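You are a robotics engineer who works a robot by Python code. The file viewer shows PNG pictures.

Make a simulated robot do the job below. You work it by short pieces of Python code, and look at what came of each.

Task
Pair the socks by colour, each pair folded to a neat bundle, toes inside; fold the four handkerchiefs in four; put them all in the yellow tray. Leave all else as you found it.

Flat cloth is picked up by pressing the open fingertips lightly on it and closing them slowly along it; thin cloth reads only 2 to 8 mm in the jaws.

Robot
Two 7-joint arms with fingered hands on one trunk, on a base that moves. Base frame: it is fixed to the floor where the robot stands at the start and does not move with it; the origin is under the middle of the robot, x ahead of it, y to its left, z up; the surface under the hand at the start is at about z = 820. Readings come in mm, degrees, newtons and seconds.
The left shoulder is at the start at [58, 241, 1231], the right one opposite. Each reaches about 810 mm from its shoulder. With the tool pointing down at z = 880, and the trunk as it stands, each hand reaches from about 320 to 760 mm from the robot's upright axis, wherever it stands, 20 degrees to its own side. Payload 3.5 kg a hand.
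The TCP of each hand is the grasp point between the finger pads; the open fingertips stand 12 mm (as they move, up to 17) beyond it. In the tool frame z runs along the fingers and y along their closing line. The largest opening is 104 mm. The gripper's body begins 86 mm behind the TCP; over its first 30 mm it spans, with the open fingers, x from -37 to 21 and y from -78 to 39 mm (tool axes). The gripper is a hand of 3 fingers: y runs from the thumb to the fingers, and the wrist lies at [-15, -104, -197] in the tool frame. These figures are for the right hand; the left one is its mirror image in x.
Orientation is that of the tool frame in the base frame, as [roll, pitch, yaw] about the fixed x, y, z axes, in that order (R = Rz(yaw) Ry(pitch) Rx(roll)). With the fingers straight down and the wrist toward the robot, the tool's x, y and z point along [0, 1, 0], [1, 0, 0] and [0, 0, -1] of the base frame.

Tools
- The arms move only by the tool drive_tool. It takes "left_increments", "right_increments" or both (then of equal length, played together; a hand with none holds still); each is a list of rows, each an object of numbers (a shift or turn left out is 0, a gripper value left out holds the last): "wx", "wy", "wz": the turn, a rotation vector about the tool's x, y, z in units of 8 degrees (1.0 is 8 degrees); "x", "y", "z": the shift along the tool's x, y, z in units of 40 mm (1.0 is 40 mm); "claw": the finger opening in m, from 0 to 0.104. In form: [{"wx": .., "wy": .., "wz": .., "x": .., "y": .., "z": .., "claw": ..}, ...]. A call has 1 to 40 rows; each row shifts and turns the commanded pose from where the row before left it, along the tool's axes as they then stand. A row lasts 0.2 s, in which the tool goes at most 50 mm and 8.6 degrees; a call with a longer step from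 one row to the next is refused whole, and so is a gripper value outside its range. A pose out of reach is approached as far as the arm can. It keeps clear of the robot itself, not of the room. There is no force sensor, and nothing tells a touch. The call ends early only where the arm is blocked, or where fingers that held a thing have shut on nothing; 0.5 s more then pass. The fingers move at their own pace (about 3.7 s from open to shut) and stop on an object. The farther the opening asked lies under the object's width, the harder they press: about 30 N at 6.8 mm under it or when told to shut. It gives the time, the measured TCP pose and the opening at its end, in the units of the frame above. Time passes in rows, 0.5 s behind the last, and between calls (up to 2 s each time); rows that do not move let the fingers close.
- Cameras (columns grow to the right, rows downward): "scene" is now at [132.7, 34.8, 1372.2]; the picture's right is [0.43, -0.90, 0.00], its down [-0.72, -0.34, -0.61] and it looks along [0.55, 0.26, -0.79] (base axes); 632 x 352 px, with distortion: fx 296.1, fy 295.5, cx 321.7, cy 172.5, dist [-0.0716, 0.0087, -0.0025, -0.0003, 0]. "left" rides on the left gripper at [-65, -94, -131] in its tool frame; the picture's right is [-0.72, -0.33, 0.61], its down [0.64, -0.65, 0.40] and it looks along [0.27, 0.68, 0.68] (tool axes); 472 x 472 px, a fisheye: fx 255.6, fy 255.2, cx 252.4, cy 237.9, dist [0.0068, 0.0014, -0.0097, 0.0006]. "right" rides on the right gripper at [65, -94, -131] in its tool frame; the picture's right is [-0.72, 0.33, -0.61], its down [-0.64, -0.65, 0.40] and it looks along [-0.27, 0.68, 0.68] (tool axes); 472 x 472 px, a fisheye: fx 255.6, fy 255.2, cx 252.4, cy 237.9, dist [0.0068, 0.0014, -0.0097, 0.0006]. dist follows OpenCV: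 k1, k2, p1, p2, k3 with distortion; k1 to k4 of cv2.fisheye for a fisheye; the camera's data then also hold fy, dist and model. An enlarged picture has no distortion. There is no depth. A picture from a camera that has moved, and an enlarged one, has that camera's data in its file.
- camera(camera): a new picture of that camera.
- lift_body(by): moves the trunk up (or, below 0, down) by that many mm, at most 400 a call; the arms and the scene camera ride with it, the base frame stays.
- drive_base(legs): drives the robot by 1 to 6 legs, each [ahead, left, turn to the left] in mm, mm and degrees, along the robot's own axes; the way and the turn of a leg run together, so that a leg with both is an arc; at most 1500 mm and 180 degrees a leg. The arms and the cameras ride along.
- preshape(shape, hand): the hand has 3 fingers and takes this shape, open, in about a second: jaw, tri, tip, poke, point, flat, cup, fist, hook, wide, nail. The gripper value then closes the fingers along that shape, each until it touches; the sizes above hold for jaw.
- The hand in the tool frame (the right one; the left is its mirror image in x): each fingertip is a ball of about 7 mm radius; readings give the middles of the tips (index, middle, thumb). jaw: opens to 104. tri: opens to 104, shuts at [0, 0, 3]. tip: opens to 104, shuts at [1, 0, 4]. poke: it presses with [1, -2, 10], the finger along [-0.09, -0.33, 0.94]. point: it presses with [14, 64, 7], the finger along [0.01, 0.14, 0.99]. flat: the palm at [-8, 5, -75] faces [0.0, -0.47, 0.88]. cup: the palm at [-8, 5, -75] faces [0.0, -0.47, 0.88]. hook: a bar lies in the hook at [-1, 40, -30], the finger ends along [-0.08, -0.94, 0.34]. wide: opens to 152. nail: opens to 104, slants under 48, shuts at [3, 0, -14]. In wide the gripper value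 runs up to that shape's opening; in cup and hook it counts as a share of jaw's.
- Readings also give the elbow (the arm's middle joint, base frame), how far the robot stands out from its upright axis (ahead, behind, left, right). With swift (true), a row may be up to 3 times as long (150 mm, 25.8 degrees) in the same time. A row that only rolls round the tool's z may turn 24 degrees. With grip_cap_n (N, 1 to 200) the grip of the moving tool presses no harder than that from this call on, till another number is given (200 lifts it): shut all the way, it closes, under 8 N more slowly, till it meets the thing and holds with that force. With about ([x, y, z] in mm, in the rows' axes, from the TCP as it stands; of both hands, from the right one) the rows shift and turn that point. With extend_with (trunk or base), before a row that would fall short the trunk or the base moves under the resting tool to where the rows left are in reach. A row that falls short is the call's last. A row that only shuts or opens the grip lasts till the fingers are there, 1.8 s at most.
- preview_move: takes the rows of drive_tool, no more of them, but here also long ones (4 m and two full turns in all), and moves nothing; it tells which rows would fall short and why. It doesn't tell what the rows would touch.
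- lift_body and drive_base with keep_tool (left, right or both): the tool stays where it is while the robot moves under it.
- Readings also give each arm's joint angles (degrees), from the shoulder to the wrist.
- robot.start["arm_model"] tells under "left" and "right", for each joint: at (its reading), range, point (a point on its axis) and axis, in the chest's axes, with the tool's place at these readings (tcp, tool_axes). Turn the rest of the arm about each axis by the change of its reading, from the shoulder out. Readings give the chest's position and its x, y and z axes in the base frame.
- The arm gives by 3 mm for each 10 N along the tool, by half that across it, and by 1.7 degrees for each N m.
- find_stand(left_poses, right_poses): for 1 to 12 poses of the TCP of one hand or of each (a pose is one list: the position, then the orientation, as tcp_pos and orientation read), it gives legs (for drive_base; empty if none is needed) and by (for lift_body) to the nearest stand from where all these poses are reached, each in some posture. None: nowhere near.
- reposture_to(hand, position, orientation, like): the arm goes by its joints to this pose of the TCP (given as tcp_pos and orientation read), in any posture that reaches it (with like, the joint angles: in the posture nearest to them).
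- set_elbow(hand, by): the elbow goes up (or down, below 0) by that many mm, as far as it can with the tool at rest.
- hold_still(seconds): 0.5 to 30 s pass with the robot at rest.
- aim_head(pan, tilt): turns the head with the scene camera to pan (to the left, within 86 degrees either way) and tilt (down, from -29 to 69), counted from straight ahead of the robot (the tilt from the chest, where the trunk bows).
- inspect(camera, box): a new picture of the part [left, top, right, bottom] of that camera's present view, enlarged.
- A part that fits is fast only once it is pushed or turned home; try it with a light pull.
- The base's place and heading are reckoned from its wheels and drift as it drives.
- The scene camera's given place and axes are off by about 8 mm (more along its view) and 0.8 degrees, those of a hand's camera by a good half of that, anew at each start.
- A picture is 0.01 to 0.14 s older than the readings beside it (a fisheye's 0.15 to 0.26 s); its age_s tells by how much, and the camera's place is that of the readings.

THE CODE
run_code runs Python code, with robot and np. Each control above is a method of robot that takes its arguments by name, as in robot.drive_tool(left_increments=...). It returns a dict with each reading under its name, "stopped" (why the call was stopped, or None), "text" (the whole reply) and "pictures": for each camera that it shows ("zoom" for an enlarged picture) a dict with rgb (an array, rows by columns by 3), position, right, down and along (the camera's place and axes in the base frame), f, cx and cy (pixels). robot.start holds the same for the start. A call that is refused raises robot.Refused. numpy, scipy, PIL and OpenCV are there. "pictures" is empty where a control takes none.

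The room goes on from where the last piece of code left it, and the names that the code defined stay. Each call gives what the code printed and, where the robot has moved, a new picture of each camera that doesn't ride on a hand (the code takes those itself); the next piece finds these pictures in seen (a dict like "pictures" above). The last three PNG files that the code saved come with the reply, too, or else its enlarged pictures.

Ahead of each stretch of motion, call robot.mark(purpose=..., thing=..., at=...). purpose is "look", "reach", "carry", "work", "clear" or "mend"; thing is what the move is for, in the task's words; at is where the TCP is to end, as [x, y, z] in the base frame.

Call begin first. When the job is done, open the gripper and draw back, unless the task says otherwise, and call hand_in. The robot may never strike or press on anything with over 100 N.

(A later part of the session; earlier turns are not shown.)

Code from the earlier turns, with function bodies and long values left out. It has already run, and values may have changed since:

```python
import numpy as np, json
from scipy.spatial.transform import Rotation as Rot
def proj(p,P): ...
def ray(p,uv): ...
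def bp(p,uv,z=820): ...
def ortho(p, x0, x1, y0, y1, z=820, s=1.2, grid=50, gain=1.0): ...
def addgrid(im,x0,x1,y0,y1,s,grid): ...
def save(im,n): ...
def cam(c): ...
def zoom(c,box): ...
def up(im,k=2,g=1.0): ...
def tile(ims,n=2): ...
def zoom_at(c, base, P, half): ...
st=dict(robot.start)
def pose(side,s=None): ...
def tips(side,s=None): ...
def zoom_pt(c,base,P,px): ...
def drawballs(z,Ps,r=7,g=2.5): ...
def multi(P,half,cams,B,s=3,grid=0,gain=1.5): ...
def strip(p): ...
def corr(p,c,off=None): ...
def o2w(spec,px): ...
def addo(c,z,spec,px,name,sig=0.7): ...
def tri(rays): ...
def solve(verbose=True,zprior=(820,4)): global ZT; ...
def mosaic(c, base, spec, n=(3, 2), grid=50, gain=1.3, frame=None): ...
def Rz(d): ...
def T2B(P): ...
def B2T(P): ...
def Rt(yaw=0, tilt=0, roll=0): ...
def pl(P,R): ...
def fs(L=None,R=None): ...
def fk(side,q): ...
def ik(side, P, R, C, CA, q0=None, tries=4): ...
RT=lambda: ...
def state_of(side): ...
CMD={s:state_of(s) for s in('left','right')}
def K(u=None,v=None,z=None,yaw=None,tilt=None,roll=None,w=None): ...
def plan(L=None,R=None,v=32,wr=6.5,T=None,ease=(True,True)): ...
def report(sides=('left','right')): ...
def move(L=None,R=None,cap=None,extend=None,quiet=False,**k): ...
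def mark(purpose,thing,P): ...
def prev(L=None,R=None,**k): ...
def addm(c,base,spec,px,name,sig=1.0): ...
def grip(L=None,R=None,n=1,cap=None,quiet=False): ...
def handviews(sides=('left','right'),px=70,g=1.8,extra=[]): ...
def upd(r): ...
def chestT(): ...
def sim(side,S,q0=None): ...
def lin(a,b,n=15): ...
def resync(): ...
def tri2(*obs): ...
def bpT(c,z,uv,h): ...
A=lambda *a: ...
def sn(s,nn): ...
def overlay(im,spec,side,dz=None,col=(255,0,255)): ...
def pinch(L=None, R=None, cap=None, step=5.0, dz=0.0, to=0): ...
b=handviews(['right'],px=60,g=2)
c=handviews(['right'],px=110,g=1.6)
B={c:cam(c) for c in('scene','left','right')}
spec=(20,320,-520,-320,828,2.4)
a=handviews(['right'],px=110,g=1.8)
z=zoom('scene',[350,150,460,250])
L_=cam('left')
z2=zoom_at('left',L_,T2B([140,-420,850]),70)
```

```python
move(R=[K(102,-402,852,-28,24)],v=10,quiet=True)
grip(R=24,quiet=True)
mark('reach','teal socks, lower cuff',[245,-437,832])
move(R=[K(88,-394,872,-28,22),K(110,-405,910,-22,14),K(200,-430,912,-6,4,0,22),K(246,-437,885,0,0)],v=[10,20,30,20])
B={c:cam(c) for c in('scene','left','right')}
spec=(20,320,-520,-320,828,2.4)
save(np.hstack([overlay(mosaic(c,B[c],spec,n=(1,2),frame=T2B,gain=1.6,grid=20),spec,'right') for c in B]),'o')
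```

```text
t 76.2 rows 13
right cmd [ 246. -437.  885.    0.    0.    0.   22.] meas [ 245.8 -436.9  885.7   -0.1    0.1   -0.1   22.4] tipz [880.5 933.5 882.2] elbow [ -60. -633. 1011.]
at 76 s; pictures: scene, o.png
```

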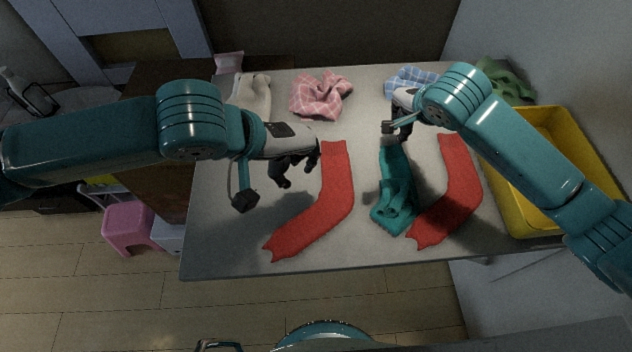

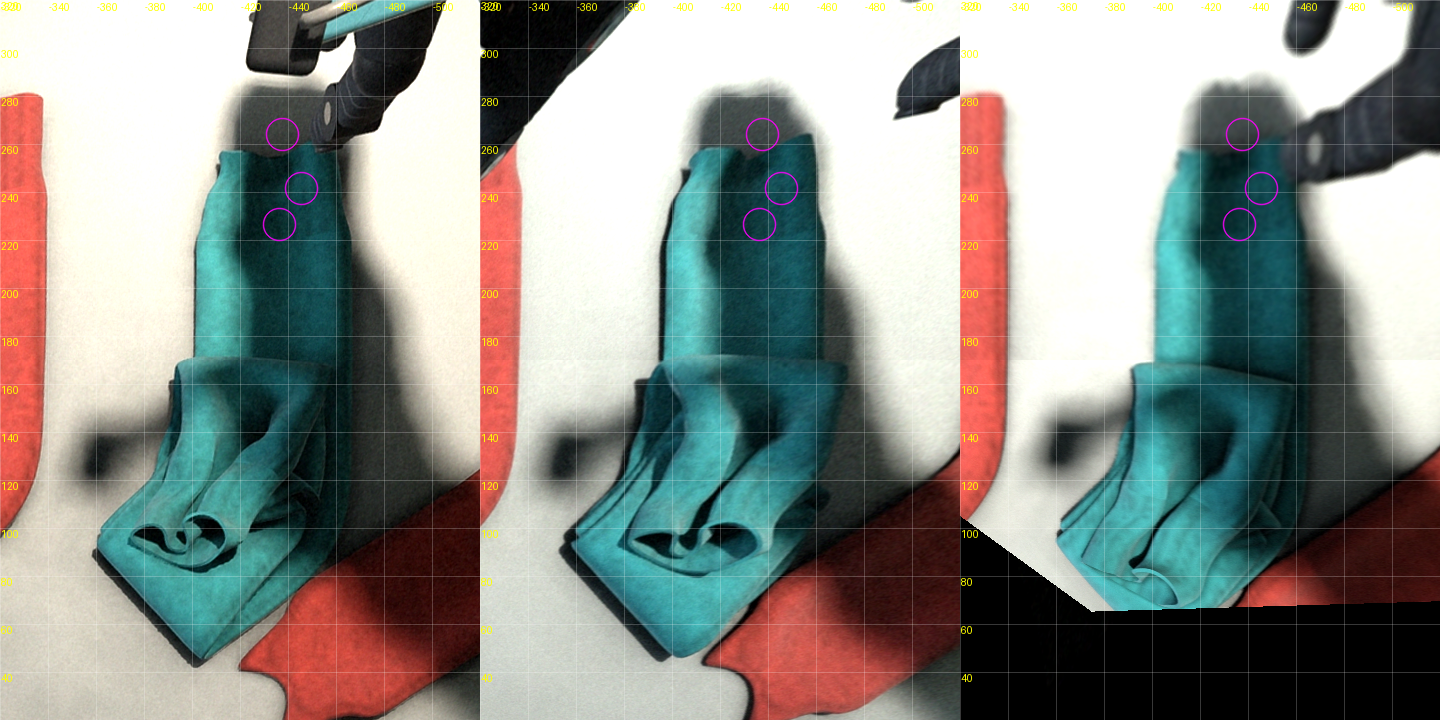

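```python
move(R=[K(237,-438,850,0,0,0,16),K(z=831)],v=[16,10])
pinch(R=-0.8,dz=-.5,cap=12,step=5.5)
a=handviews(['right'],px=60,g=2)
mark('work','teal socks, fold lower cuff over',[132,-428,862])
move(R=[K(220,-438,843,-1,2),K(200,-438,864,-4,6)],v=13)
c=handviews(['right'],px=110,g=1.6)
L_=cam('left');z=zoom_at('left',L_,T2B([180,-430,850]),70)
save(tile([a[1],c[1],up(z['rgb'],1,1.4)],3),'h');print(st['right_fingertips'])
```

```text
t 77.7 rows 6
right cmd [ 237. -438.  831.    0.    0.    0.   16.] meas [ 237.5 -437.6  833.    -0.2    0.3   -0.1   16.4] tipz [829.1 880.8 831.5] elbow [ -81. -631.  996.]
t 79.0
right cmd [ 230.6 -438.   830.5    0.     0.     0.     0. ] meas [ 231.3 -437.7  831.3   -0.2    0.2   -0.1   11.6] tipz [830.2 886.9 830.2] elbow [ -85. -633.  995.]
STOPPED stopped in row 5 (right hand): the held thing left the tool; the commanded pose is now the measured one
t: 80.6
left_tcp_pos: [476.8, 320.5, 934.8]
left_orientation: [180.0, 0.0, 50.6]
left_width: 28.4
left_shape: tip
left_fingertips: [[-0.1, 22.0, 3.4], [8.5, -3.8, -46.6], [-0.4, -23.1, 2.9]]
left_joint angles: [71.1, 34.5, -82.7, 121.2, 49.2, -62.5, 33.6]
left_elbow: [280.0, 648.0, 1121.0]
right_tcp_pos: [600.3, 139.2, 864.1]
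right_orientation: [173.8, -0.2, 102.0]
right_width: 0.0
right_shape: tip
right_fingertips: [[0.5, 4.6, 4.2], [-8.6, -3.7, -48.2], [0.8, -5.8, 2.7]]
right_joint angles: [23.7, 34.6, -40.2, 119.9, 5.1, -80.1, 52.5]
right_elbow: [356.0, -145.0, 990.0]
right joints allow a turn about the tool's z of: [80.0, -240.0]
trunk travel left (down, up): [-326.0, 428.0]
robot x, y, heading: [99.1, 193.6, 15.8]
stands out: [510.0, 240.0, 450.0, 470.0]
chest position: [134.1, 204.3, 1232.4]
chest axes: [[0.9571, 0.2694, -0.1071], [-0.2709, 0.9626, 0.0], [0.1031, 0.0291, 0.9942]]
head pan, tilt: [-5.0, 57.9]
stopped in row 5 (right hand): the held thing left the tool; the commanded pose is now the measured one
Traceback (most recent call last):
  File "code44", line 5, in <module>
    move(R=[K(220,-438,843,-1,2),K(200,-438,864,-4,6)],v=13)
    ~~~~^^^^^^^^^^^^^^^^^^^^^^^^^^^^^^^^^^^^^^^^^^^^^^^^^^^^
  File "code13", line 64, in move
    raise RuntimeError('stopped')
RuntimeError: stopped
at 81 s; pictures: scene, 345_zoom.png
```

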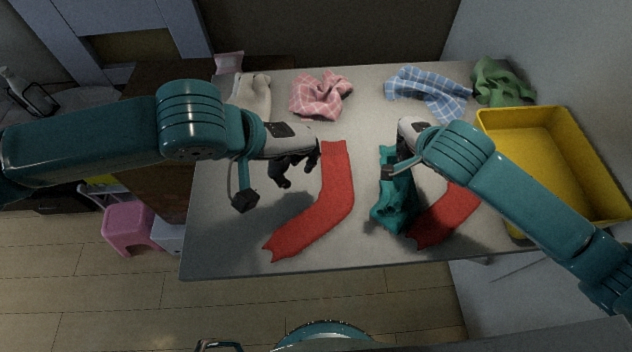

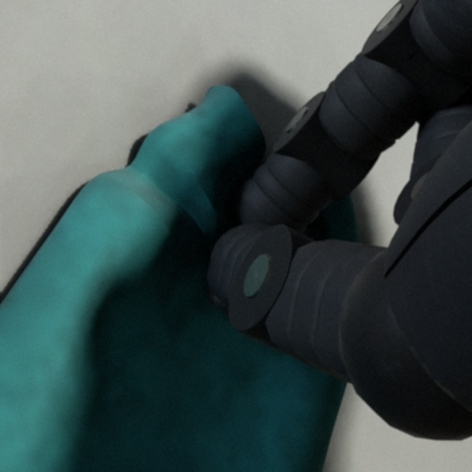

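```python
B={c:cam(c) for c in('scene','left','right')}
spec=(20,320,-520,-320,826,2.4)
save(np.hstack([overlay(mosaic(c,B[c],spec,n=(1,2),frame=T2B,gain=1.6,grid=20),spec,'right') for c in B]),'o')
a=handviews(['right'],px=70,g=1.8);save(a[1],'h');print(CMD)
```

```text
{'left': array([ 130., -230.,  935.,  -55.,    0.,    0.,   30.]), 'right': array([ 199.67, -437.7 ,  864.1 ,   -3.82,    6.2 ,    0.2 ,    0.  ])}
at 81 s; pictures: o.png, h.png
```

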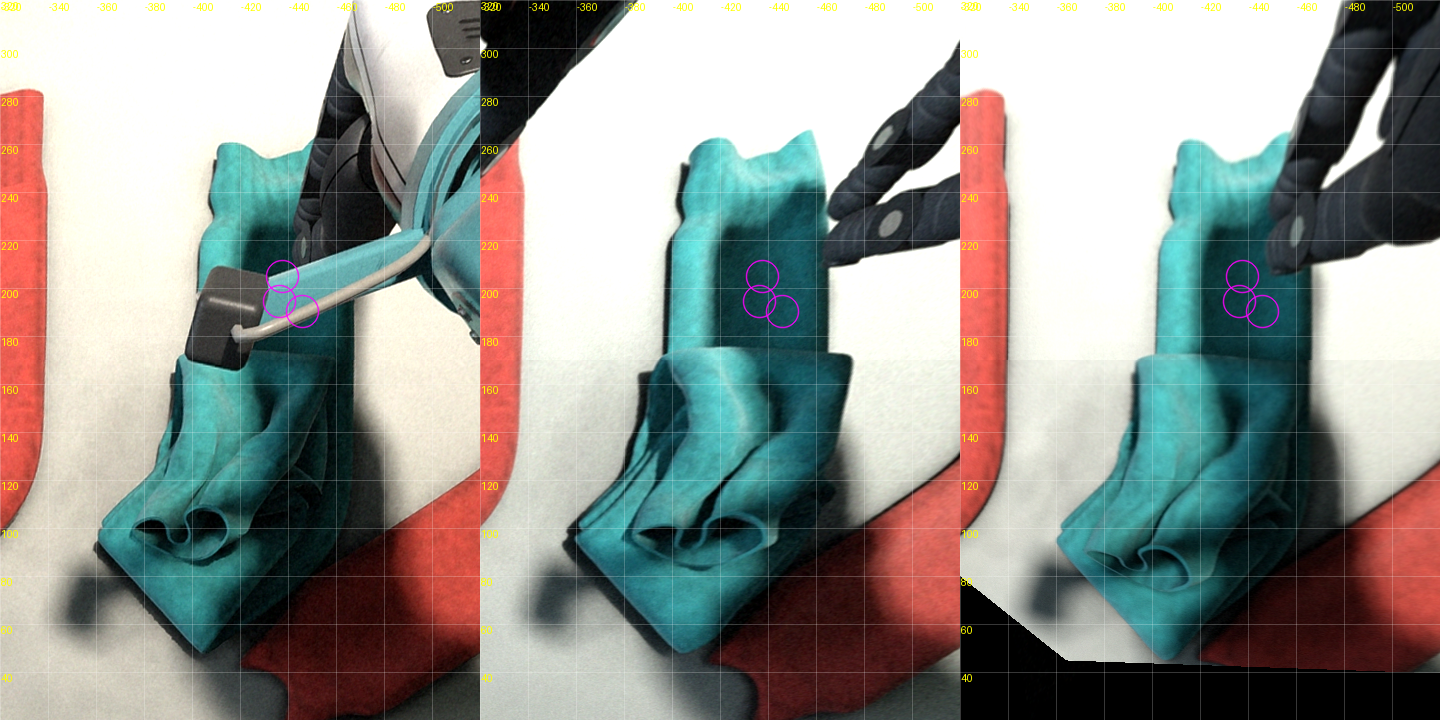

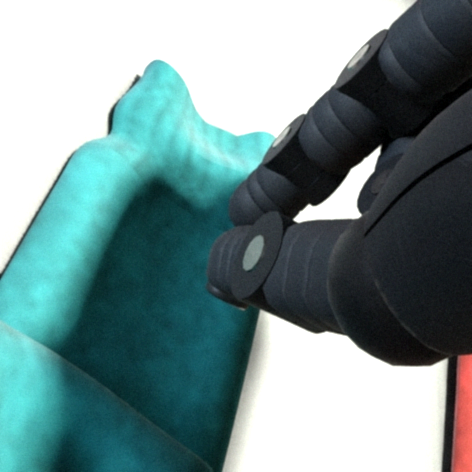

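```python
mark('mend','teal socks, lower cuff',[232,-438,830])
CMD['right'][3:6]=state_of('right')[3:6]
move(R=[K(228,-438,856,0,0,0,27),K(232,-438,844),K(z=829.5)],T=[3,2,2])
pinch(R=-0.7,dz=-1,cap=25,step=5.5)
a=handviews(['right'],px=60,g=2);print(st['right_fingertips'])
L_=cam('left');z=zoom_at('left',L_,T2B([220,-436,835]),45)
save(tile([a[1],up(z['rgb'],1,1.6)],3),'h')
```

```text
t 82.5 rows 7
right cmd [ 232.  -438.   829.5    0.     0.     0.    27. ] meas [ 232.4 -437.4  832.2    0.1    0.1   -0.1   27.8] tipz [828.9 881.9 830.5] elbow [ -85. -630.  994.]
t 84.0
right cmd [ 222.6 -438.   828.5    0.     0.     0.     0. ] meas [ 223.8 -437.7  831.2    0.1    0.3   -0.1   11.2] tipz [829.5 888.9 830.1] elbow [ -92. -634.  993.]
[[1.1, 7.8, 1.7], [-8.9, -2.5, -57.7], [1.3, -5.8, 1.1]]
at 84 s; pictures: scene, h.png
```

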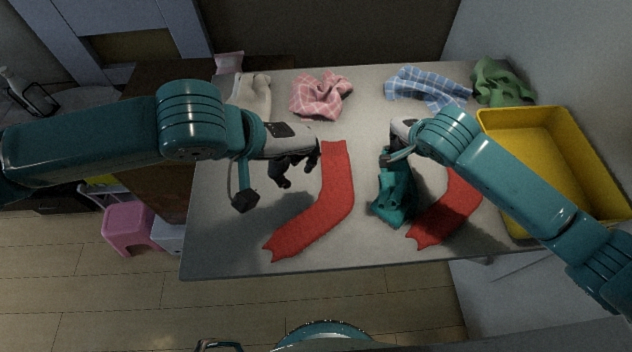

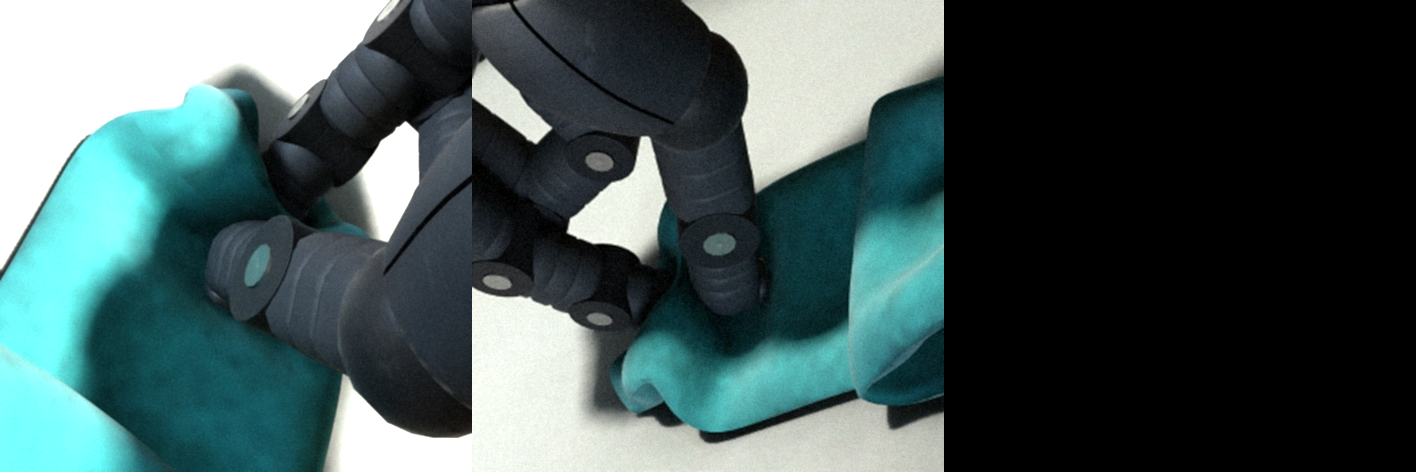

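```python
mark('work','teal socks, fold lower cuff over',[136,-428,864])
move(R=[K(212,-438,842,-1,2),K(196,-438,862,-4,7),K(174,-437,877,-9,14),K(150,-432,876,-15,22),K(134,-427,865,-20,28)],v=13)
c=handviews(['right'],px=110,g=1.8)
L_=cam('left');z=zoom_at('left',L_,T2B([140,-425,850]),65)
save(tile([c[1],up(z['rgb'],1,1.6)],3),'h');print(st['right_fingertips'])
```

```text
t 86.5 rows 11
right cmd [ 134. -427.  865.  -20.   28.    0.    0.] meas [ 134.2 -426.2  865.2  -20.1   28.1    0.1    7. ] tipz [866.2 916.2 861.3] elbow [-195. -611.  953.]
[[2.0, 8.4, 3.4], [-8.6, -1.5, -58.6], [0.1, -6.0, 1.2]]
at 87 s; pictures: scene, h.png
```

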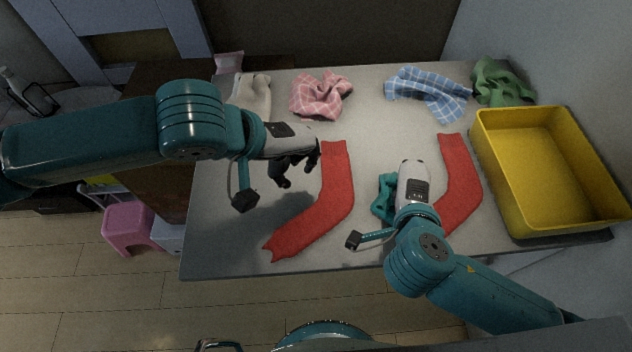

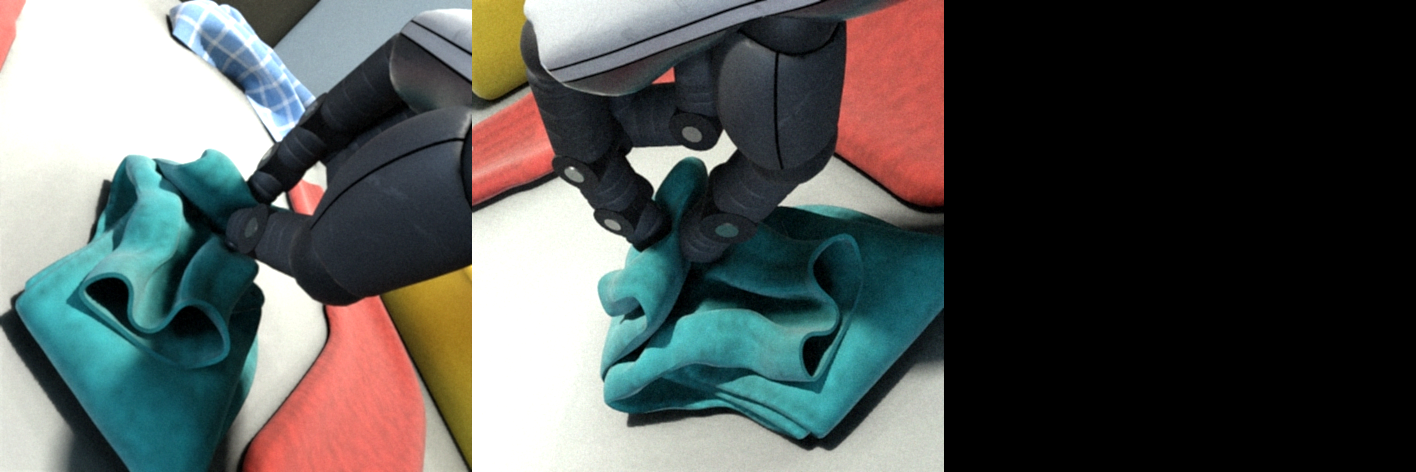

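```python
move(R=[K(120,-422,855,-22,26)],v=9,quiet=True)
c0=handviews(['right'],px=110,g=1.8);z0=zoom_at('left',L_,T2B([130,-420,850]),65)
pinch(R=-0.6,to=22,dz=4,step=6)
mark('clear','teal socks',[110,-420,920])
move(R=[K(98,-412,868,-22,22),K(100,-416,895,-15,14),K(125,-440,925,10,0,0,45)],v=[8,14,20])
B={c:cam(c) for c in('scene','left','right')}
spec=(0,220,-520,-320,835,2.4)
save(np.hstack([mosaic(c,B[c],spec,n=(1,1),frame=T2B,gain=1.8,grid=20) for c in B]),'o')
z=zoom_at('left',L_,T2B([120,-415,840]),65)
save(tile([c0[1],up(z0['rgb'],1,1.6),up(z['rgb'],1,1.6)],3),'h')
```

```text
t 88.9
right cmd [ 126.1 -424.5  859.   -22.    26.     0.    22. ] meas [ 126.1 -424.6  858.8  -21.9   25.9   -0.1   20.4] tipz [863.1 900.4 847.5] elbow [-200. -602.  950.]
t 91.8 rows 12
right cmd [ 125. -440.  925.   10.    0.    0.   45.] meas [ 124.9 -439.9  925.4   10.    -0.    -0.1   42.4] tipz [921.6 973.2 922.8] elbow [-133. -668.  999.]
at 92 s; pictures: scene, o.png, h.png
```

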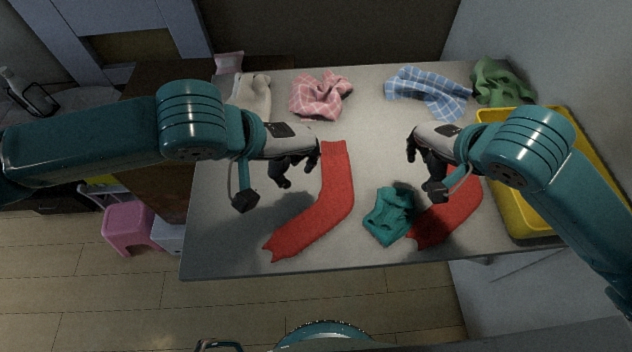

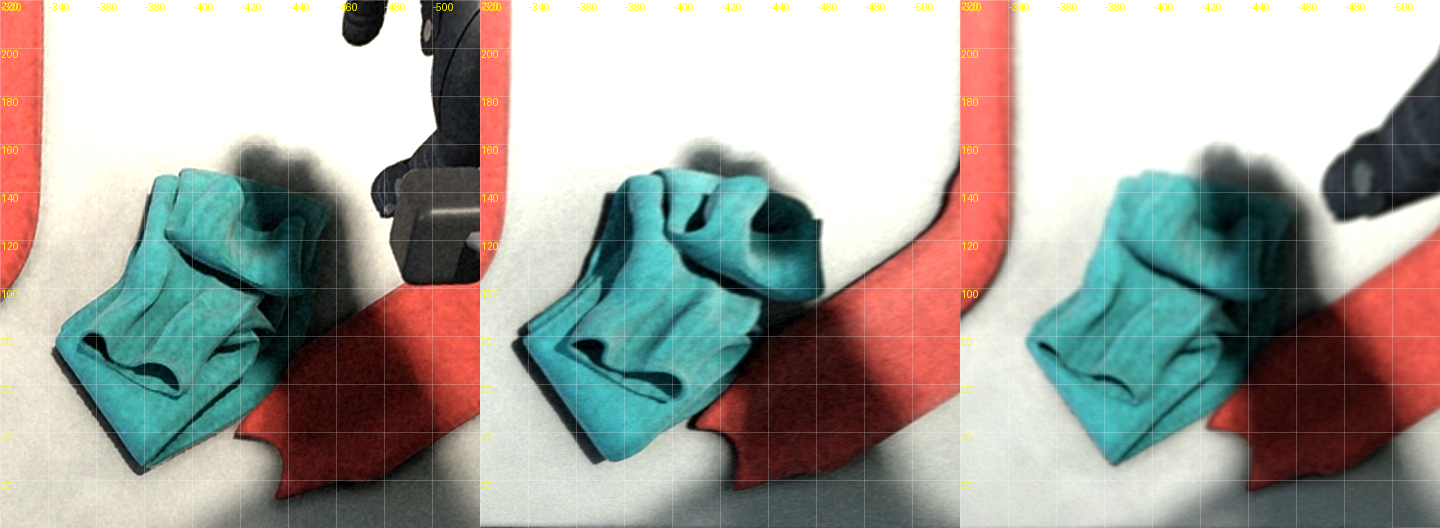

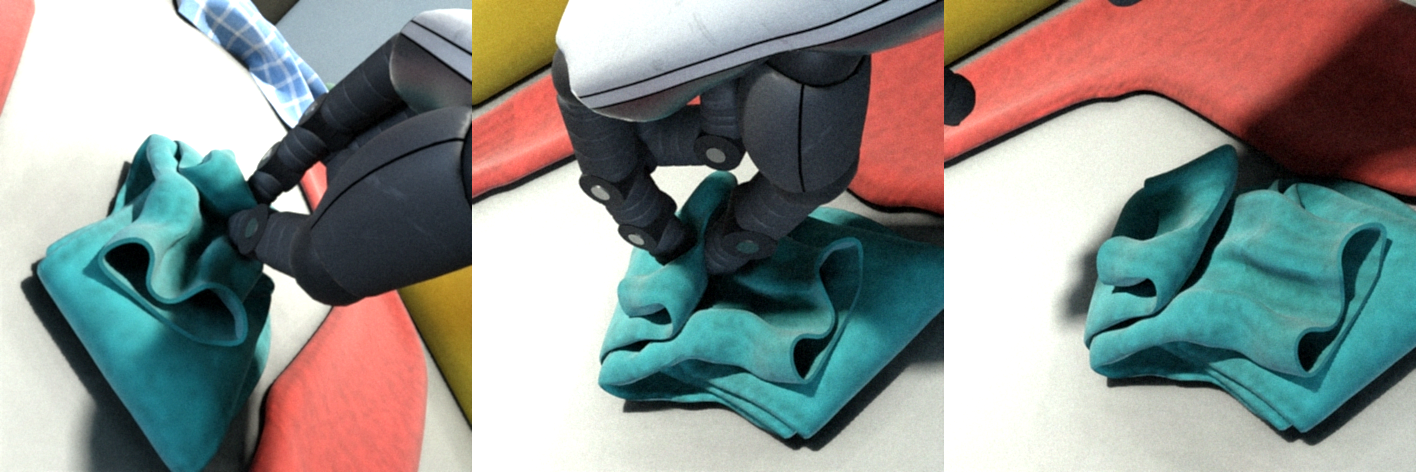

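```python
za=zoom_at('scene',B['scene'],T2B([105,-415,845]),40);zb=zoom_at('right',B['right'],T2B([110,-415,845]),45);zc=zoom_at('left',B['left'],T2B([115,-415,845]),45)
save(up(tile([q['rgb'] for q in(za,zb,zc)],3),1,2.0),'h')
print([ (c,B2T(B[c]['position'])) for c in B])
spec=(60,180,-470,-360,855,5)
save(np.hstack([mosaic(c,B[c],spec,n=(1,1),frame=T2B,gain=2,grid=10) for c in B]),'o')
```

```text
[('scene', array([-135.82, -254.85, 1364.4 ])), ('left', array([  24.48, -190.05, 1066.4 ])), ('right', array([  20.84, -392.4 , 1056.8 ]))]
at 92 s; pictures: h.png, o.png
```

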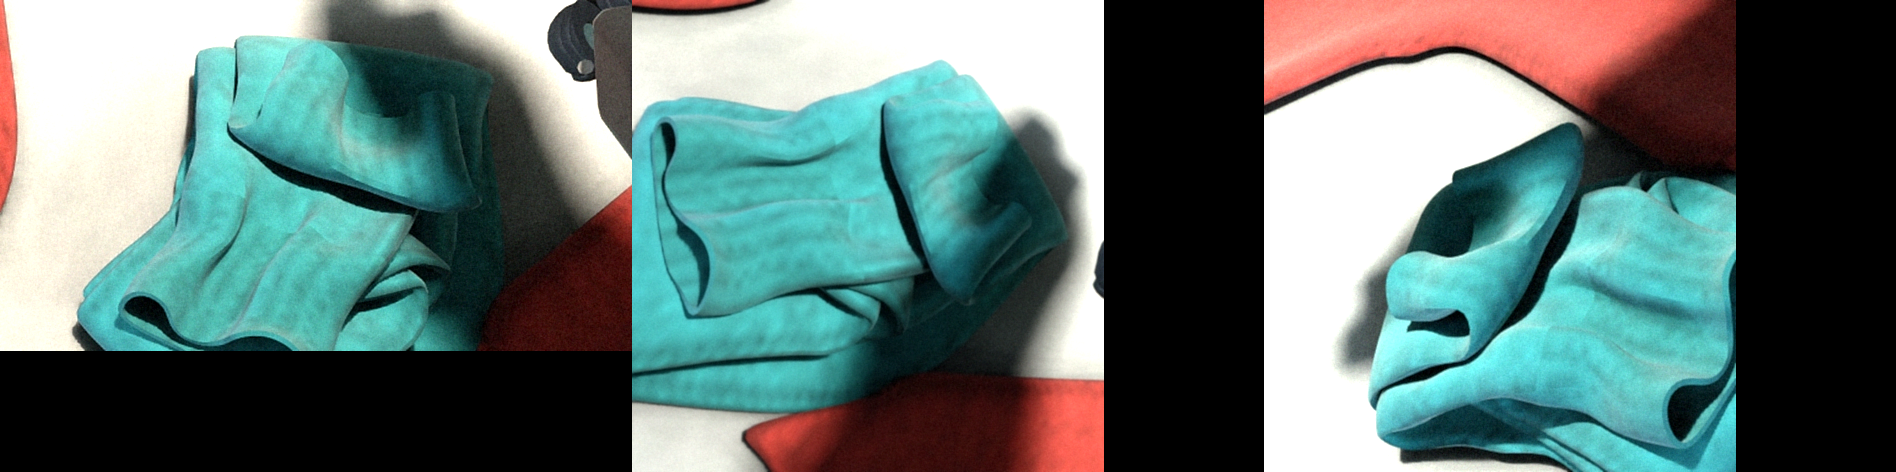

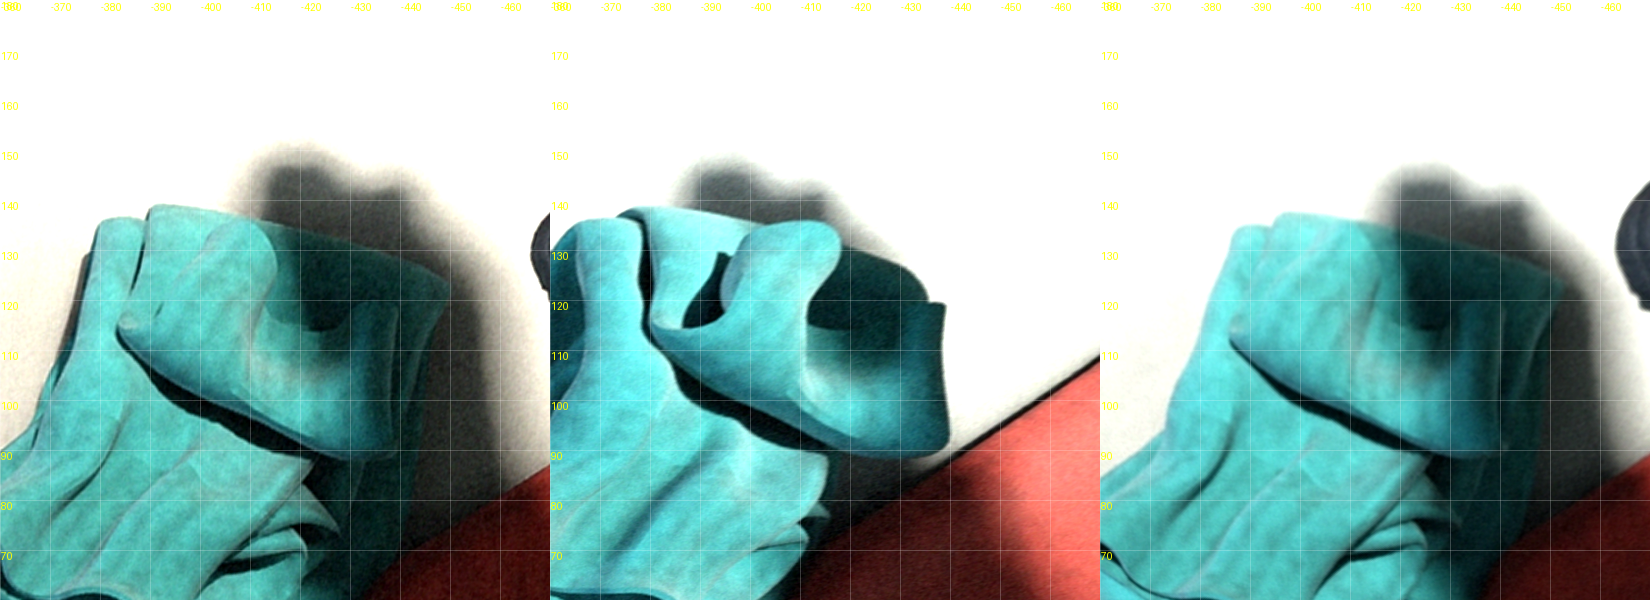

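```python
mark('reach','teal socks, cuff hem',[130,-405,858])
move(R=[K(138,-410,885,-15,-22,0,18),K(131,-406,858)],v=[16,10])
a=handviews(['right'],px=70,g=2);z0=zoom_at('left',B['left'],T2B([120,-410,855]),45)
pinch(R=-0.2,step=6)
b=handviews(['right'],px=70,g=2);z=zoom_at('left',B['left'],T2B([120,-410,855]),45)
save(tile([a[1],up(z0['rgb'],1,1.8),b[1],up(z['rgb'],1,1.8)],2),'h');print(st['right_fingertips'])
```

```text
t 94.2 rows 10
right cmd [ 131. -406.  858.  -15.  -22.    0.   18.] meas [ 130.7 -405.8  858.2  -15.   -22.1   -0.2   15.2] tipz [848.8 903.8 862.1] elbow [ -89. -583.  970.]
t 95.8
right cmd [ 129.3 -405.5  858.   -15.   -22.     0.     0. ] meas [ 128.7 -405.4  858.1  -14.9  -22.1   -0.2    7.2] tipz [855.8 912.8 858.8] elbow [ -91. -582.  969.]
[[2.3, 4.1, 0.8], [-8.3, -3.1, -57.7], [-3.0, -5.4, 1.5]]
at 96 s; pictures: scene, h.png
```

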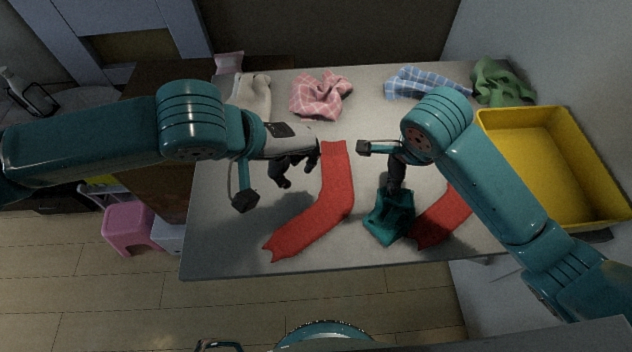

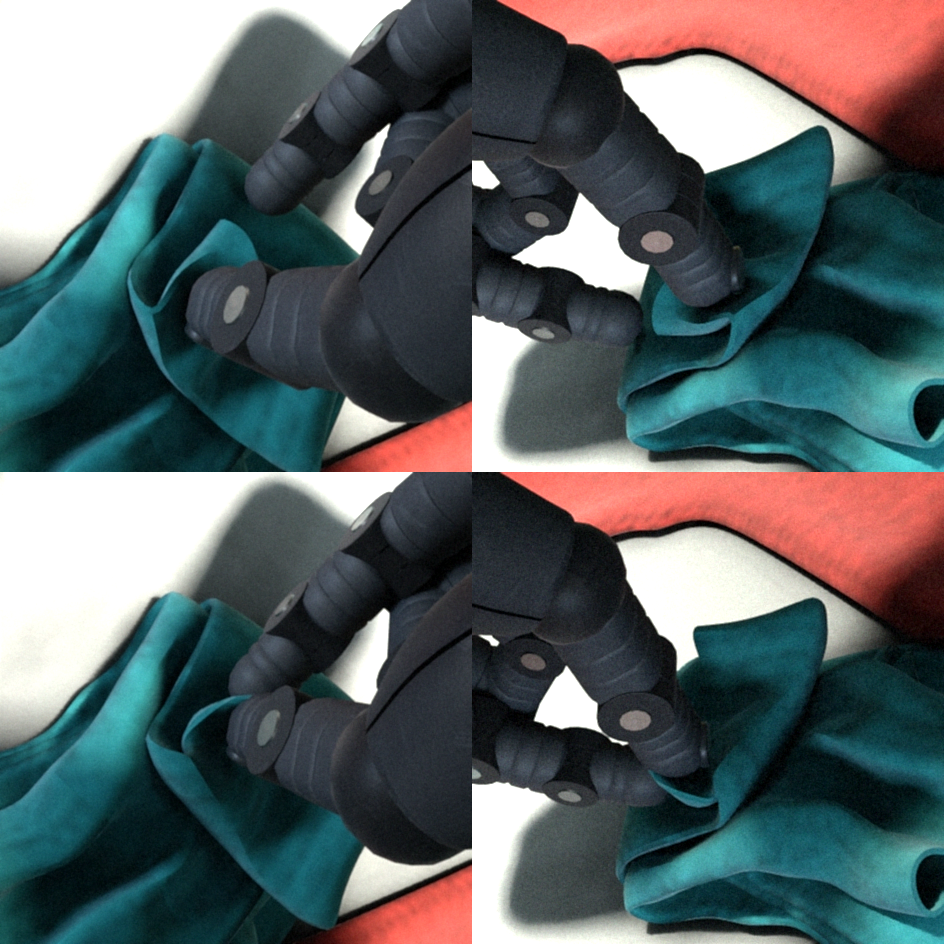

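```python
mark('work','teal socks, cuff hem',[84,-394,858])
move(R=[K(120,-403,870,-16,-10),K(102,-398,872,-19,5),K(86,-394,861,-22,18)],v=12)
b=handviews(['right'],px=90,g=2);z=zoom_at('left',B['left'],T2B([105,-405,850]),55)
grip(R=18,quiet=True)
mark('clear','teal socks',[90,-400,900])
move(R=[K(76,-390,874,-20,14),K(88,-402,910,5,0,0,60)],v=[8,16])
B={c:cam(c) for c in('scene','left','right')}
spec=(0,180,-490,-310,840,2.8)
save(np.hstack([mosaic(c,B[c],spec,n=(1,1),frame=T2B,gain=1.8,grid=20) for c in B]),'o')
z2=zoom_at('left',B['left'],T2B([105,-405,850]),55)
save(tile([b[1],up(z['rgb'],1,1.8),up(z2['rgb'],1,1.8)],3),'h')
```

```text
t 97.9 rows 8
right cmd [  86. -394.  861.  -22.   18.    0.    0.] meas [  85.2 -393.   861.5  -22.    17.9    0.     3.8] tipz [860.7 917.6 861.1] elbow [-170. -599.  952.]
t 101.3 rows 8
right cmd [  88. -402.  910.    5.    0.    0.   60.] meas [  87.7 -401.2  910.5    5.2    0.1    0.2   62. ] tipz [906.8 957.3 906.9] elbow [-136. -645.  983.]
at 101 s; pictures: scene, o.png, h.png
```

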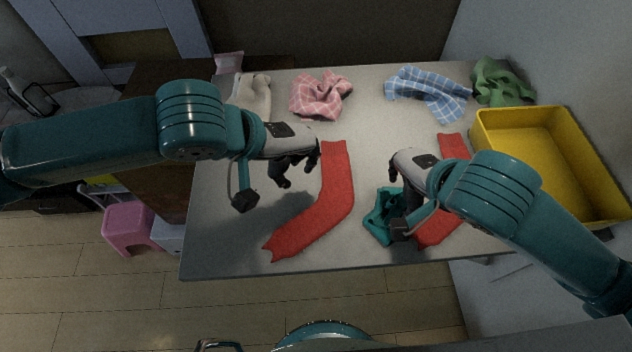

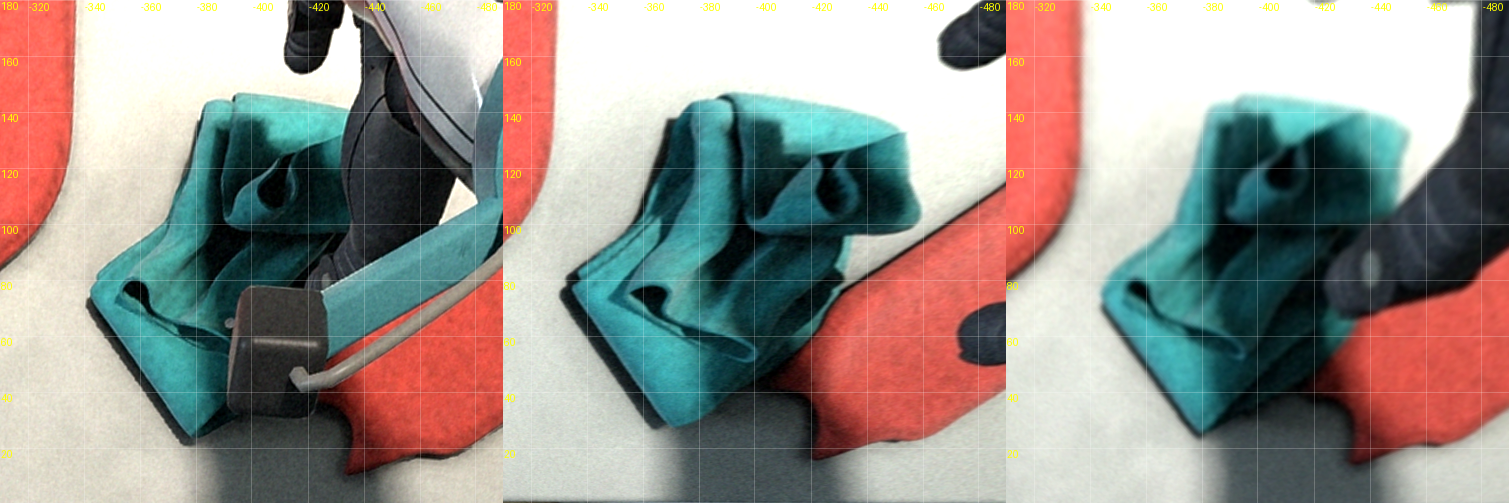

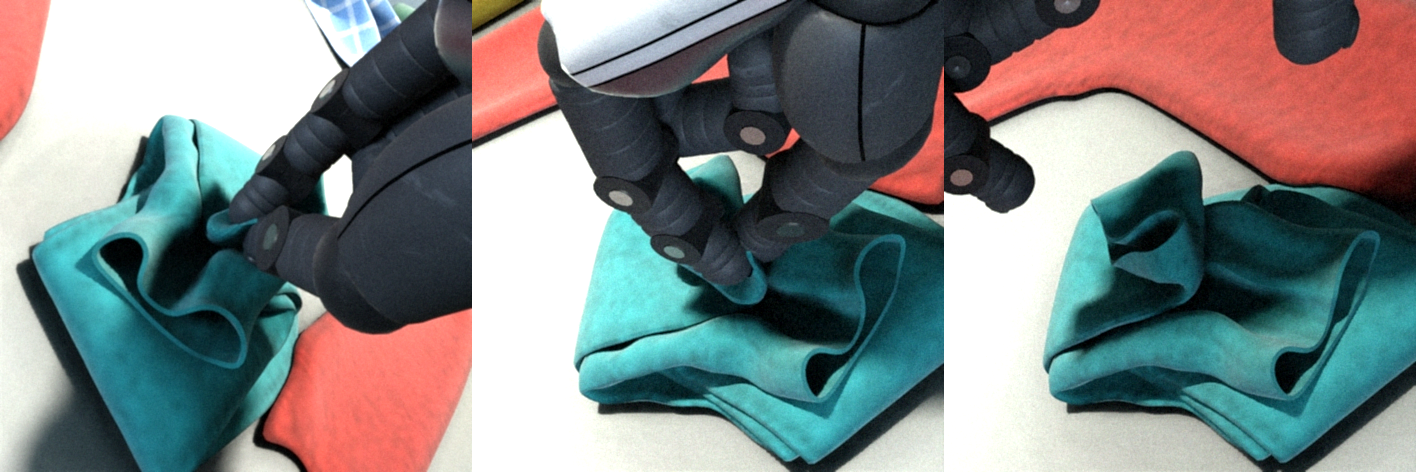

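```python
def simplan(side,p):
    o=sim(side,p[side][1]);el=np.array([x[2] for x in o]);print(side,'max err',max(x[0] for x in o).round(1),'elbow v min',el[:,1].min().round(0),'end',el[-1].round(0),'q',o[-1][1].round(0))
kf=[K(103,-408,885,66,0,0,72),K(z=831),K(z=940),K(170,-600,965,-10),K(228,-780,950,-90),K(z=838)]
prev(R=kf);simplan('right',plan(R=kf))
mark('reach','teal bundle',[103,-408,831])
move(R=kf[:1])
B={c:cam(c) for c in('scene','left','right')}
spec=(0,180,-490,-310,826,2.8)
save(np.hstack([overlay(mosaic(c,B[c],spec,n=(1,1),frame=T2B,gain=1.8,grid=20),spec,'right') for c in B]),'o')
save(mosaic('scene',B['scene'],(-20,400,-950,-600,821,2),n=(2,2),frame=T2B,grid=20),'s')
```

```text
Traceback (most recent call last):
  File "code52", line 4, in <module>
    prev(R=kf);simplan('right',plan(R=kf))
    ~~~~^^^^^^
  File "code14", line 2, in prev
    p=plan(L,R,**k);r=robot.preview_move(**{s+'_increments':x[0] for s,x in p.items()});t=r['text'].split('\n');print(len(next(iter(p.values()))[0]),'rows',[x for x in t if 'fingertips' not in x]);return r
                      ~~~~~~~~~~~~~~~~~~^^^^^^^^^^^^^^^^^^^^^^^^^^^^^^^^^^^^^^^^^^^^^^^
Refused: the rows must be a list of 1 to 40 entries
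at 101 s; pictures: none, as the robot has not moved
```

```python
kf=[K(103,-408,885,66,0,0,72),K(z=831),K(z=940),K(170,-600,965,-10),K(228,-780,950,-90),K(z=838)]
prev(R=kf,v=45,wr=8);simplan('right',plan(R=kf))
mark('reach','teal bundle',[103,-408,831])
move(R=kf[:1])
B={c:cam(c) for c in('scene','left','right')}
spec=(0,180,-490,-310,826,2.8)
save(np.hstack([overlay(mosaic(c,B[c],spec,n=(1,1),frame=T2B,gain=1.8,grid=20),spec,'right') for c in B]),'o')
save(mosaic('scene',B['scene'],(-20,400,-950,-600,821,2),n=(2,2),frame=T2B,grid=20),'s')
```

```text
Traceback (most recent call last):
  File "code53", line 2, in <module>
    prev(R=kf,v=45,wr=8);simplan('right',plan(R=kf))
    ~~~~^^^^^^^^^^^^^^^^
  File "code14", line 2, in prev
    p=plan(L,R,**k);r=robot.preview_move(**{s+'_increments':x[0] for s,x in p.items()});t=r['text'].split('\n');print(len(next(iter(p.values()))[0]),'rows',[x for x in t if 'fingertips' not in x]);return r
                      ~~~~~~~~~~~~~~~~~~^^^^^^^^^^^^^^^^^^^^^^^^^^^^^^^^^^^^^^^^^^^^^^^
Refused: the rows must be a list of 1 to 40 entries
at 101 s; pictures: none, as the robot has not moved
```

```python
def rows_of(S):
    rows=[]
    for a,b in zip(S[:-1],S[1:]):
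        Ra=Rt(*a[3:]);dp=Ra.T@(b[:3]-a[:3]);w=np.degrees(Rot.from_matrix(Ra.T@Rt(*b[3:])).as_rotvec())
        rows.append(dict(zip(('x','y','z','wx','wy','wz'),[float(x) for x in np.r_[dp/40,w/8]])))
    return rows
def prev(L=None,R=None,**k):
    p=plan(L,R,**k);N=len(next(iter(p.values()))[0]);idx=np.unique(np.round(np.linspace(0,N,min(N,40)+1)).astype(int))
    r=robot.preview_move(**{s+'_increments':rows_of(x[1][idx]) for s,x in p.items()});t=[x for x in r['text'].split('\n') if 'fingertips' not in x]
    print(N,'rows',t)
    import re
    m=re.search(r'\(row (\d+)',r['text'])
    if m:
        for s,x in p.items(): print('  at',s,x[1][idx[int(m.group(1))]].round(0))
    if 'right' in p: simplan('right',p)
kf=[K(103,-408,885,66,0,0,72),K(z=831),K(z=940),K(170,-600,965,-10),K(228,-780,950,-90),K(z=838)]
prev(R=kf)
mark('reach','teal bundle',[103,-408,831])
move(R=kf[:1])
B={c:cam(c) for c in('scene','left','right')}
spec=(0,180,-490,-310,826,2.8)
save(np.hstack([overlay(mosaic(c,B[c],spec,n=(1,1),frame=T2B,gain=1.8,grid=20),spec,'right') for c in B]),'o')
save(mosaic('scene',B['scene'],(-20,400,-950,-600,821,2),n=(2,2),frame=T2B,grid=20),'s')
```

```text
45 rows ['every row is in reach']
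right max err 3.2 elbow v min -772.0 end [ -66. -689. 1056.] q [ 40.  44. -30.  72.  15. -94.  96.]
t 103.8 rows 11
right cmd [ 103. -408.  885.   66.    0.    0.   72.] meas [ 103.4 -407.4  885.6   66.     0.2   -0.1   75.6] tipz [881.6 932.4 882.3] elbow [-112. -718. 1059.]
at 104 s; pictures: scene, o.png, s.png
```

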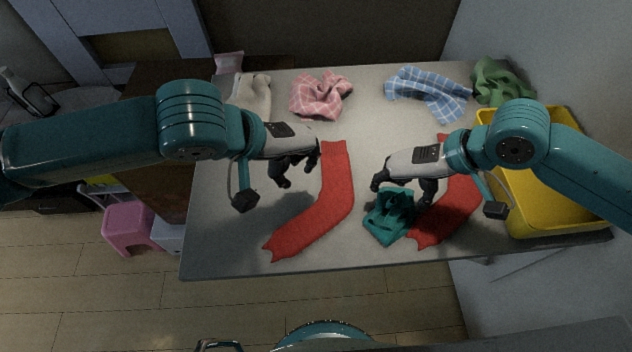

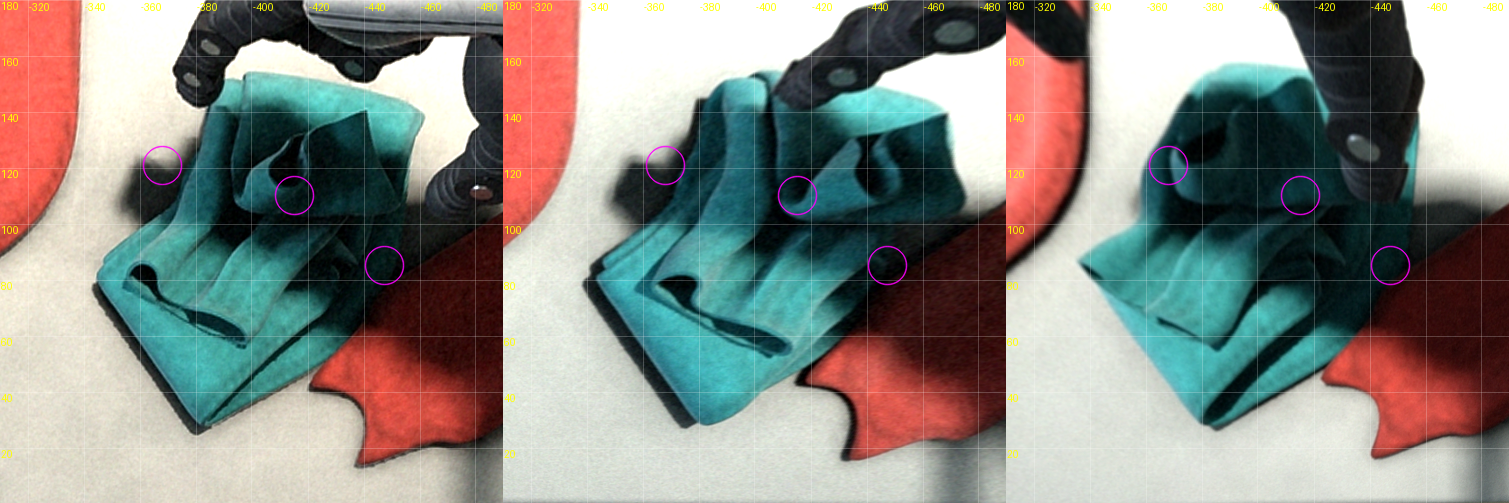

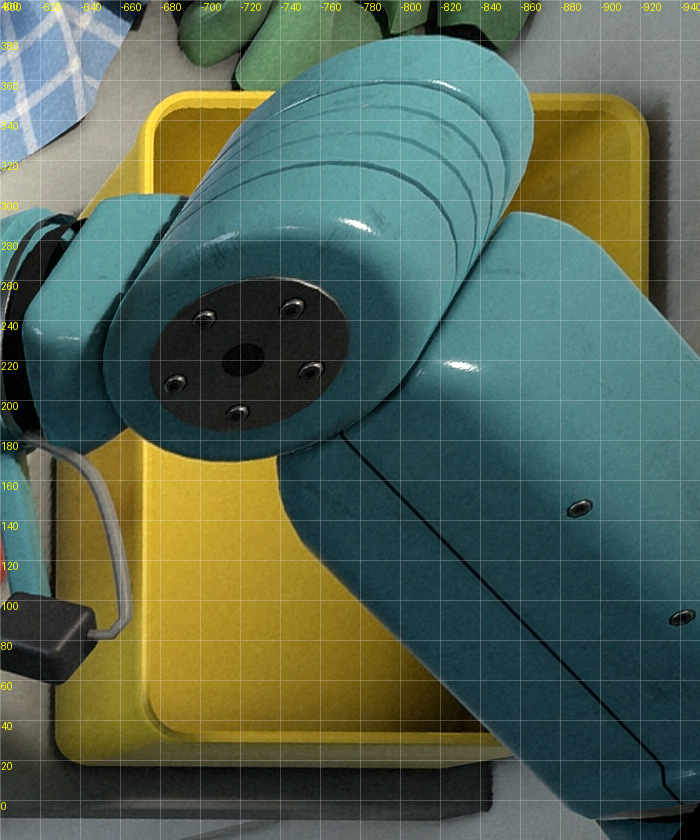

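```python
move(R=[K(104,-402,858,74),K(z=831)],v=[14,11])
pinch(R=0,to=30,cap=10,step=5.5)
grip(R=30,quiet=True);report(['right'])
a=handviews(['right'],px=100,g=2);z=zoom_at('left',B['left'],T2B([95,-400,845]),60);z2=zoom_at('scene',B['scene'],T2B([95,-400,845]),60)
save(tile([a[1],up(z['rgb'],1,1.8),up(z2['rgb'],1,1.8)],3),'h');print(st['right_fingertips'])
```

```text
t 105.3 rows 6
right cmd [ 104. -402.  831.   74.    0.    0.   72.] meas [ 104.  -400.9  832.6   73.8    0.1   -0.2   75.6] tipz [828.6 879.4 829.4] elbow [-109. -703. 1042.]
t 109.0
right cmd [ 104. -402.  831.   74.    0.    0.   30.] meas [ 103.7 -401.6  832.3   73.8    0.1   -0.1   21.2] tipz [829.5 889.5 830.2] elbow [-111. -703. 1042.]
right cmd [ 104. -402.  831.   74.    0.    0.   30.] meas [ 103.7 -401.5  832.8   73.8    0.1   -0.2   18. ] tipz [828.5 883.2 829.9] elbow [-111. -703. 1042.]
[[0.2, 15.8, 4.3], [-9.1, -3.9, -50.4], [-0.7, -15.4, 2.9]]
at 110 s; pictures: scene, h.png
```

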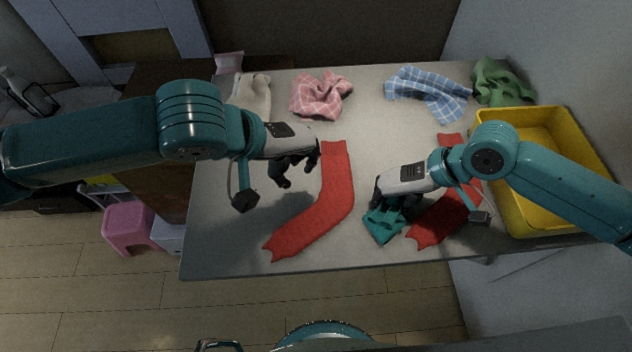

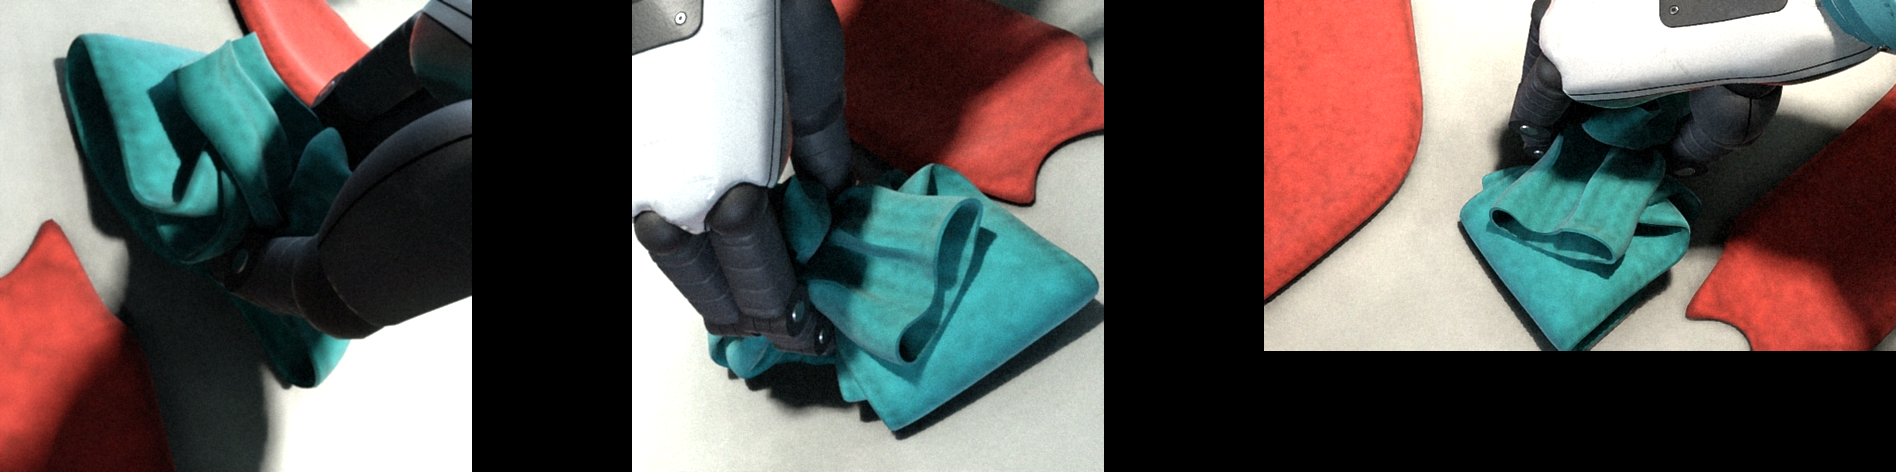

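```python
mark('carry','teal bundle',[228,-780,838])
move(R=[K(z=875)],v=11)
a=handviews(['right'],px=100,g=2);z=zoom_at('left',B['left'],T2B([95,-400,865]),65);z2=zoom_at('scene',B['scene'],T2B([95,-400,865]),65)
save(tile([a[1],up(z['rgb'],1,1.8),up(z2['rgb'],1,1.8)],3),'h');print(st['right_fingertips'])
```

```text
t 111.2 rows 6
right cmd [ 104. -402.  875.   74.    0.    0.   30.] meas [ 104.1 -401.5  875.5   73.7    0.1   -0.2   17.8] tipz [871.2 923.9 871.9] elbow [-102. -710. 1055.]
[[0.2, 15.8, 4.3], [-7.7, -3.9, -48.4], [-0.6, -16.6, 3.6]]
at 111 s; pictures: scene, h.png
```

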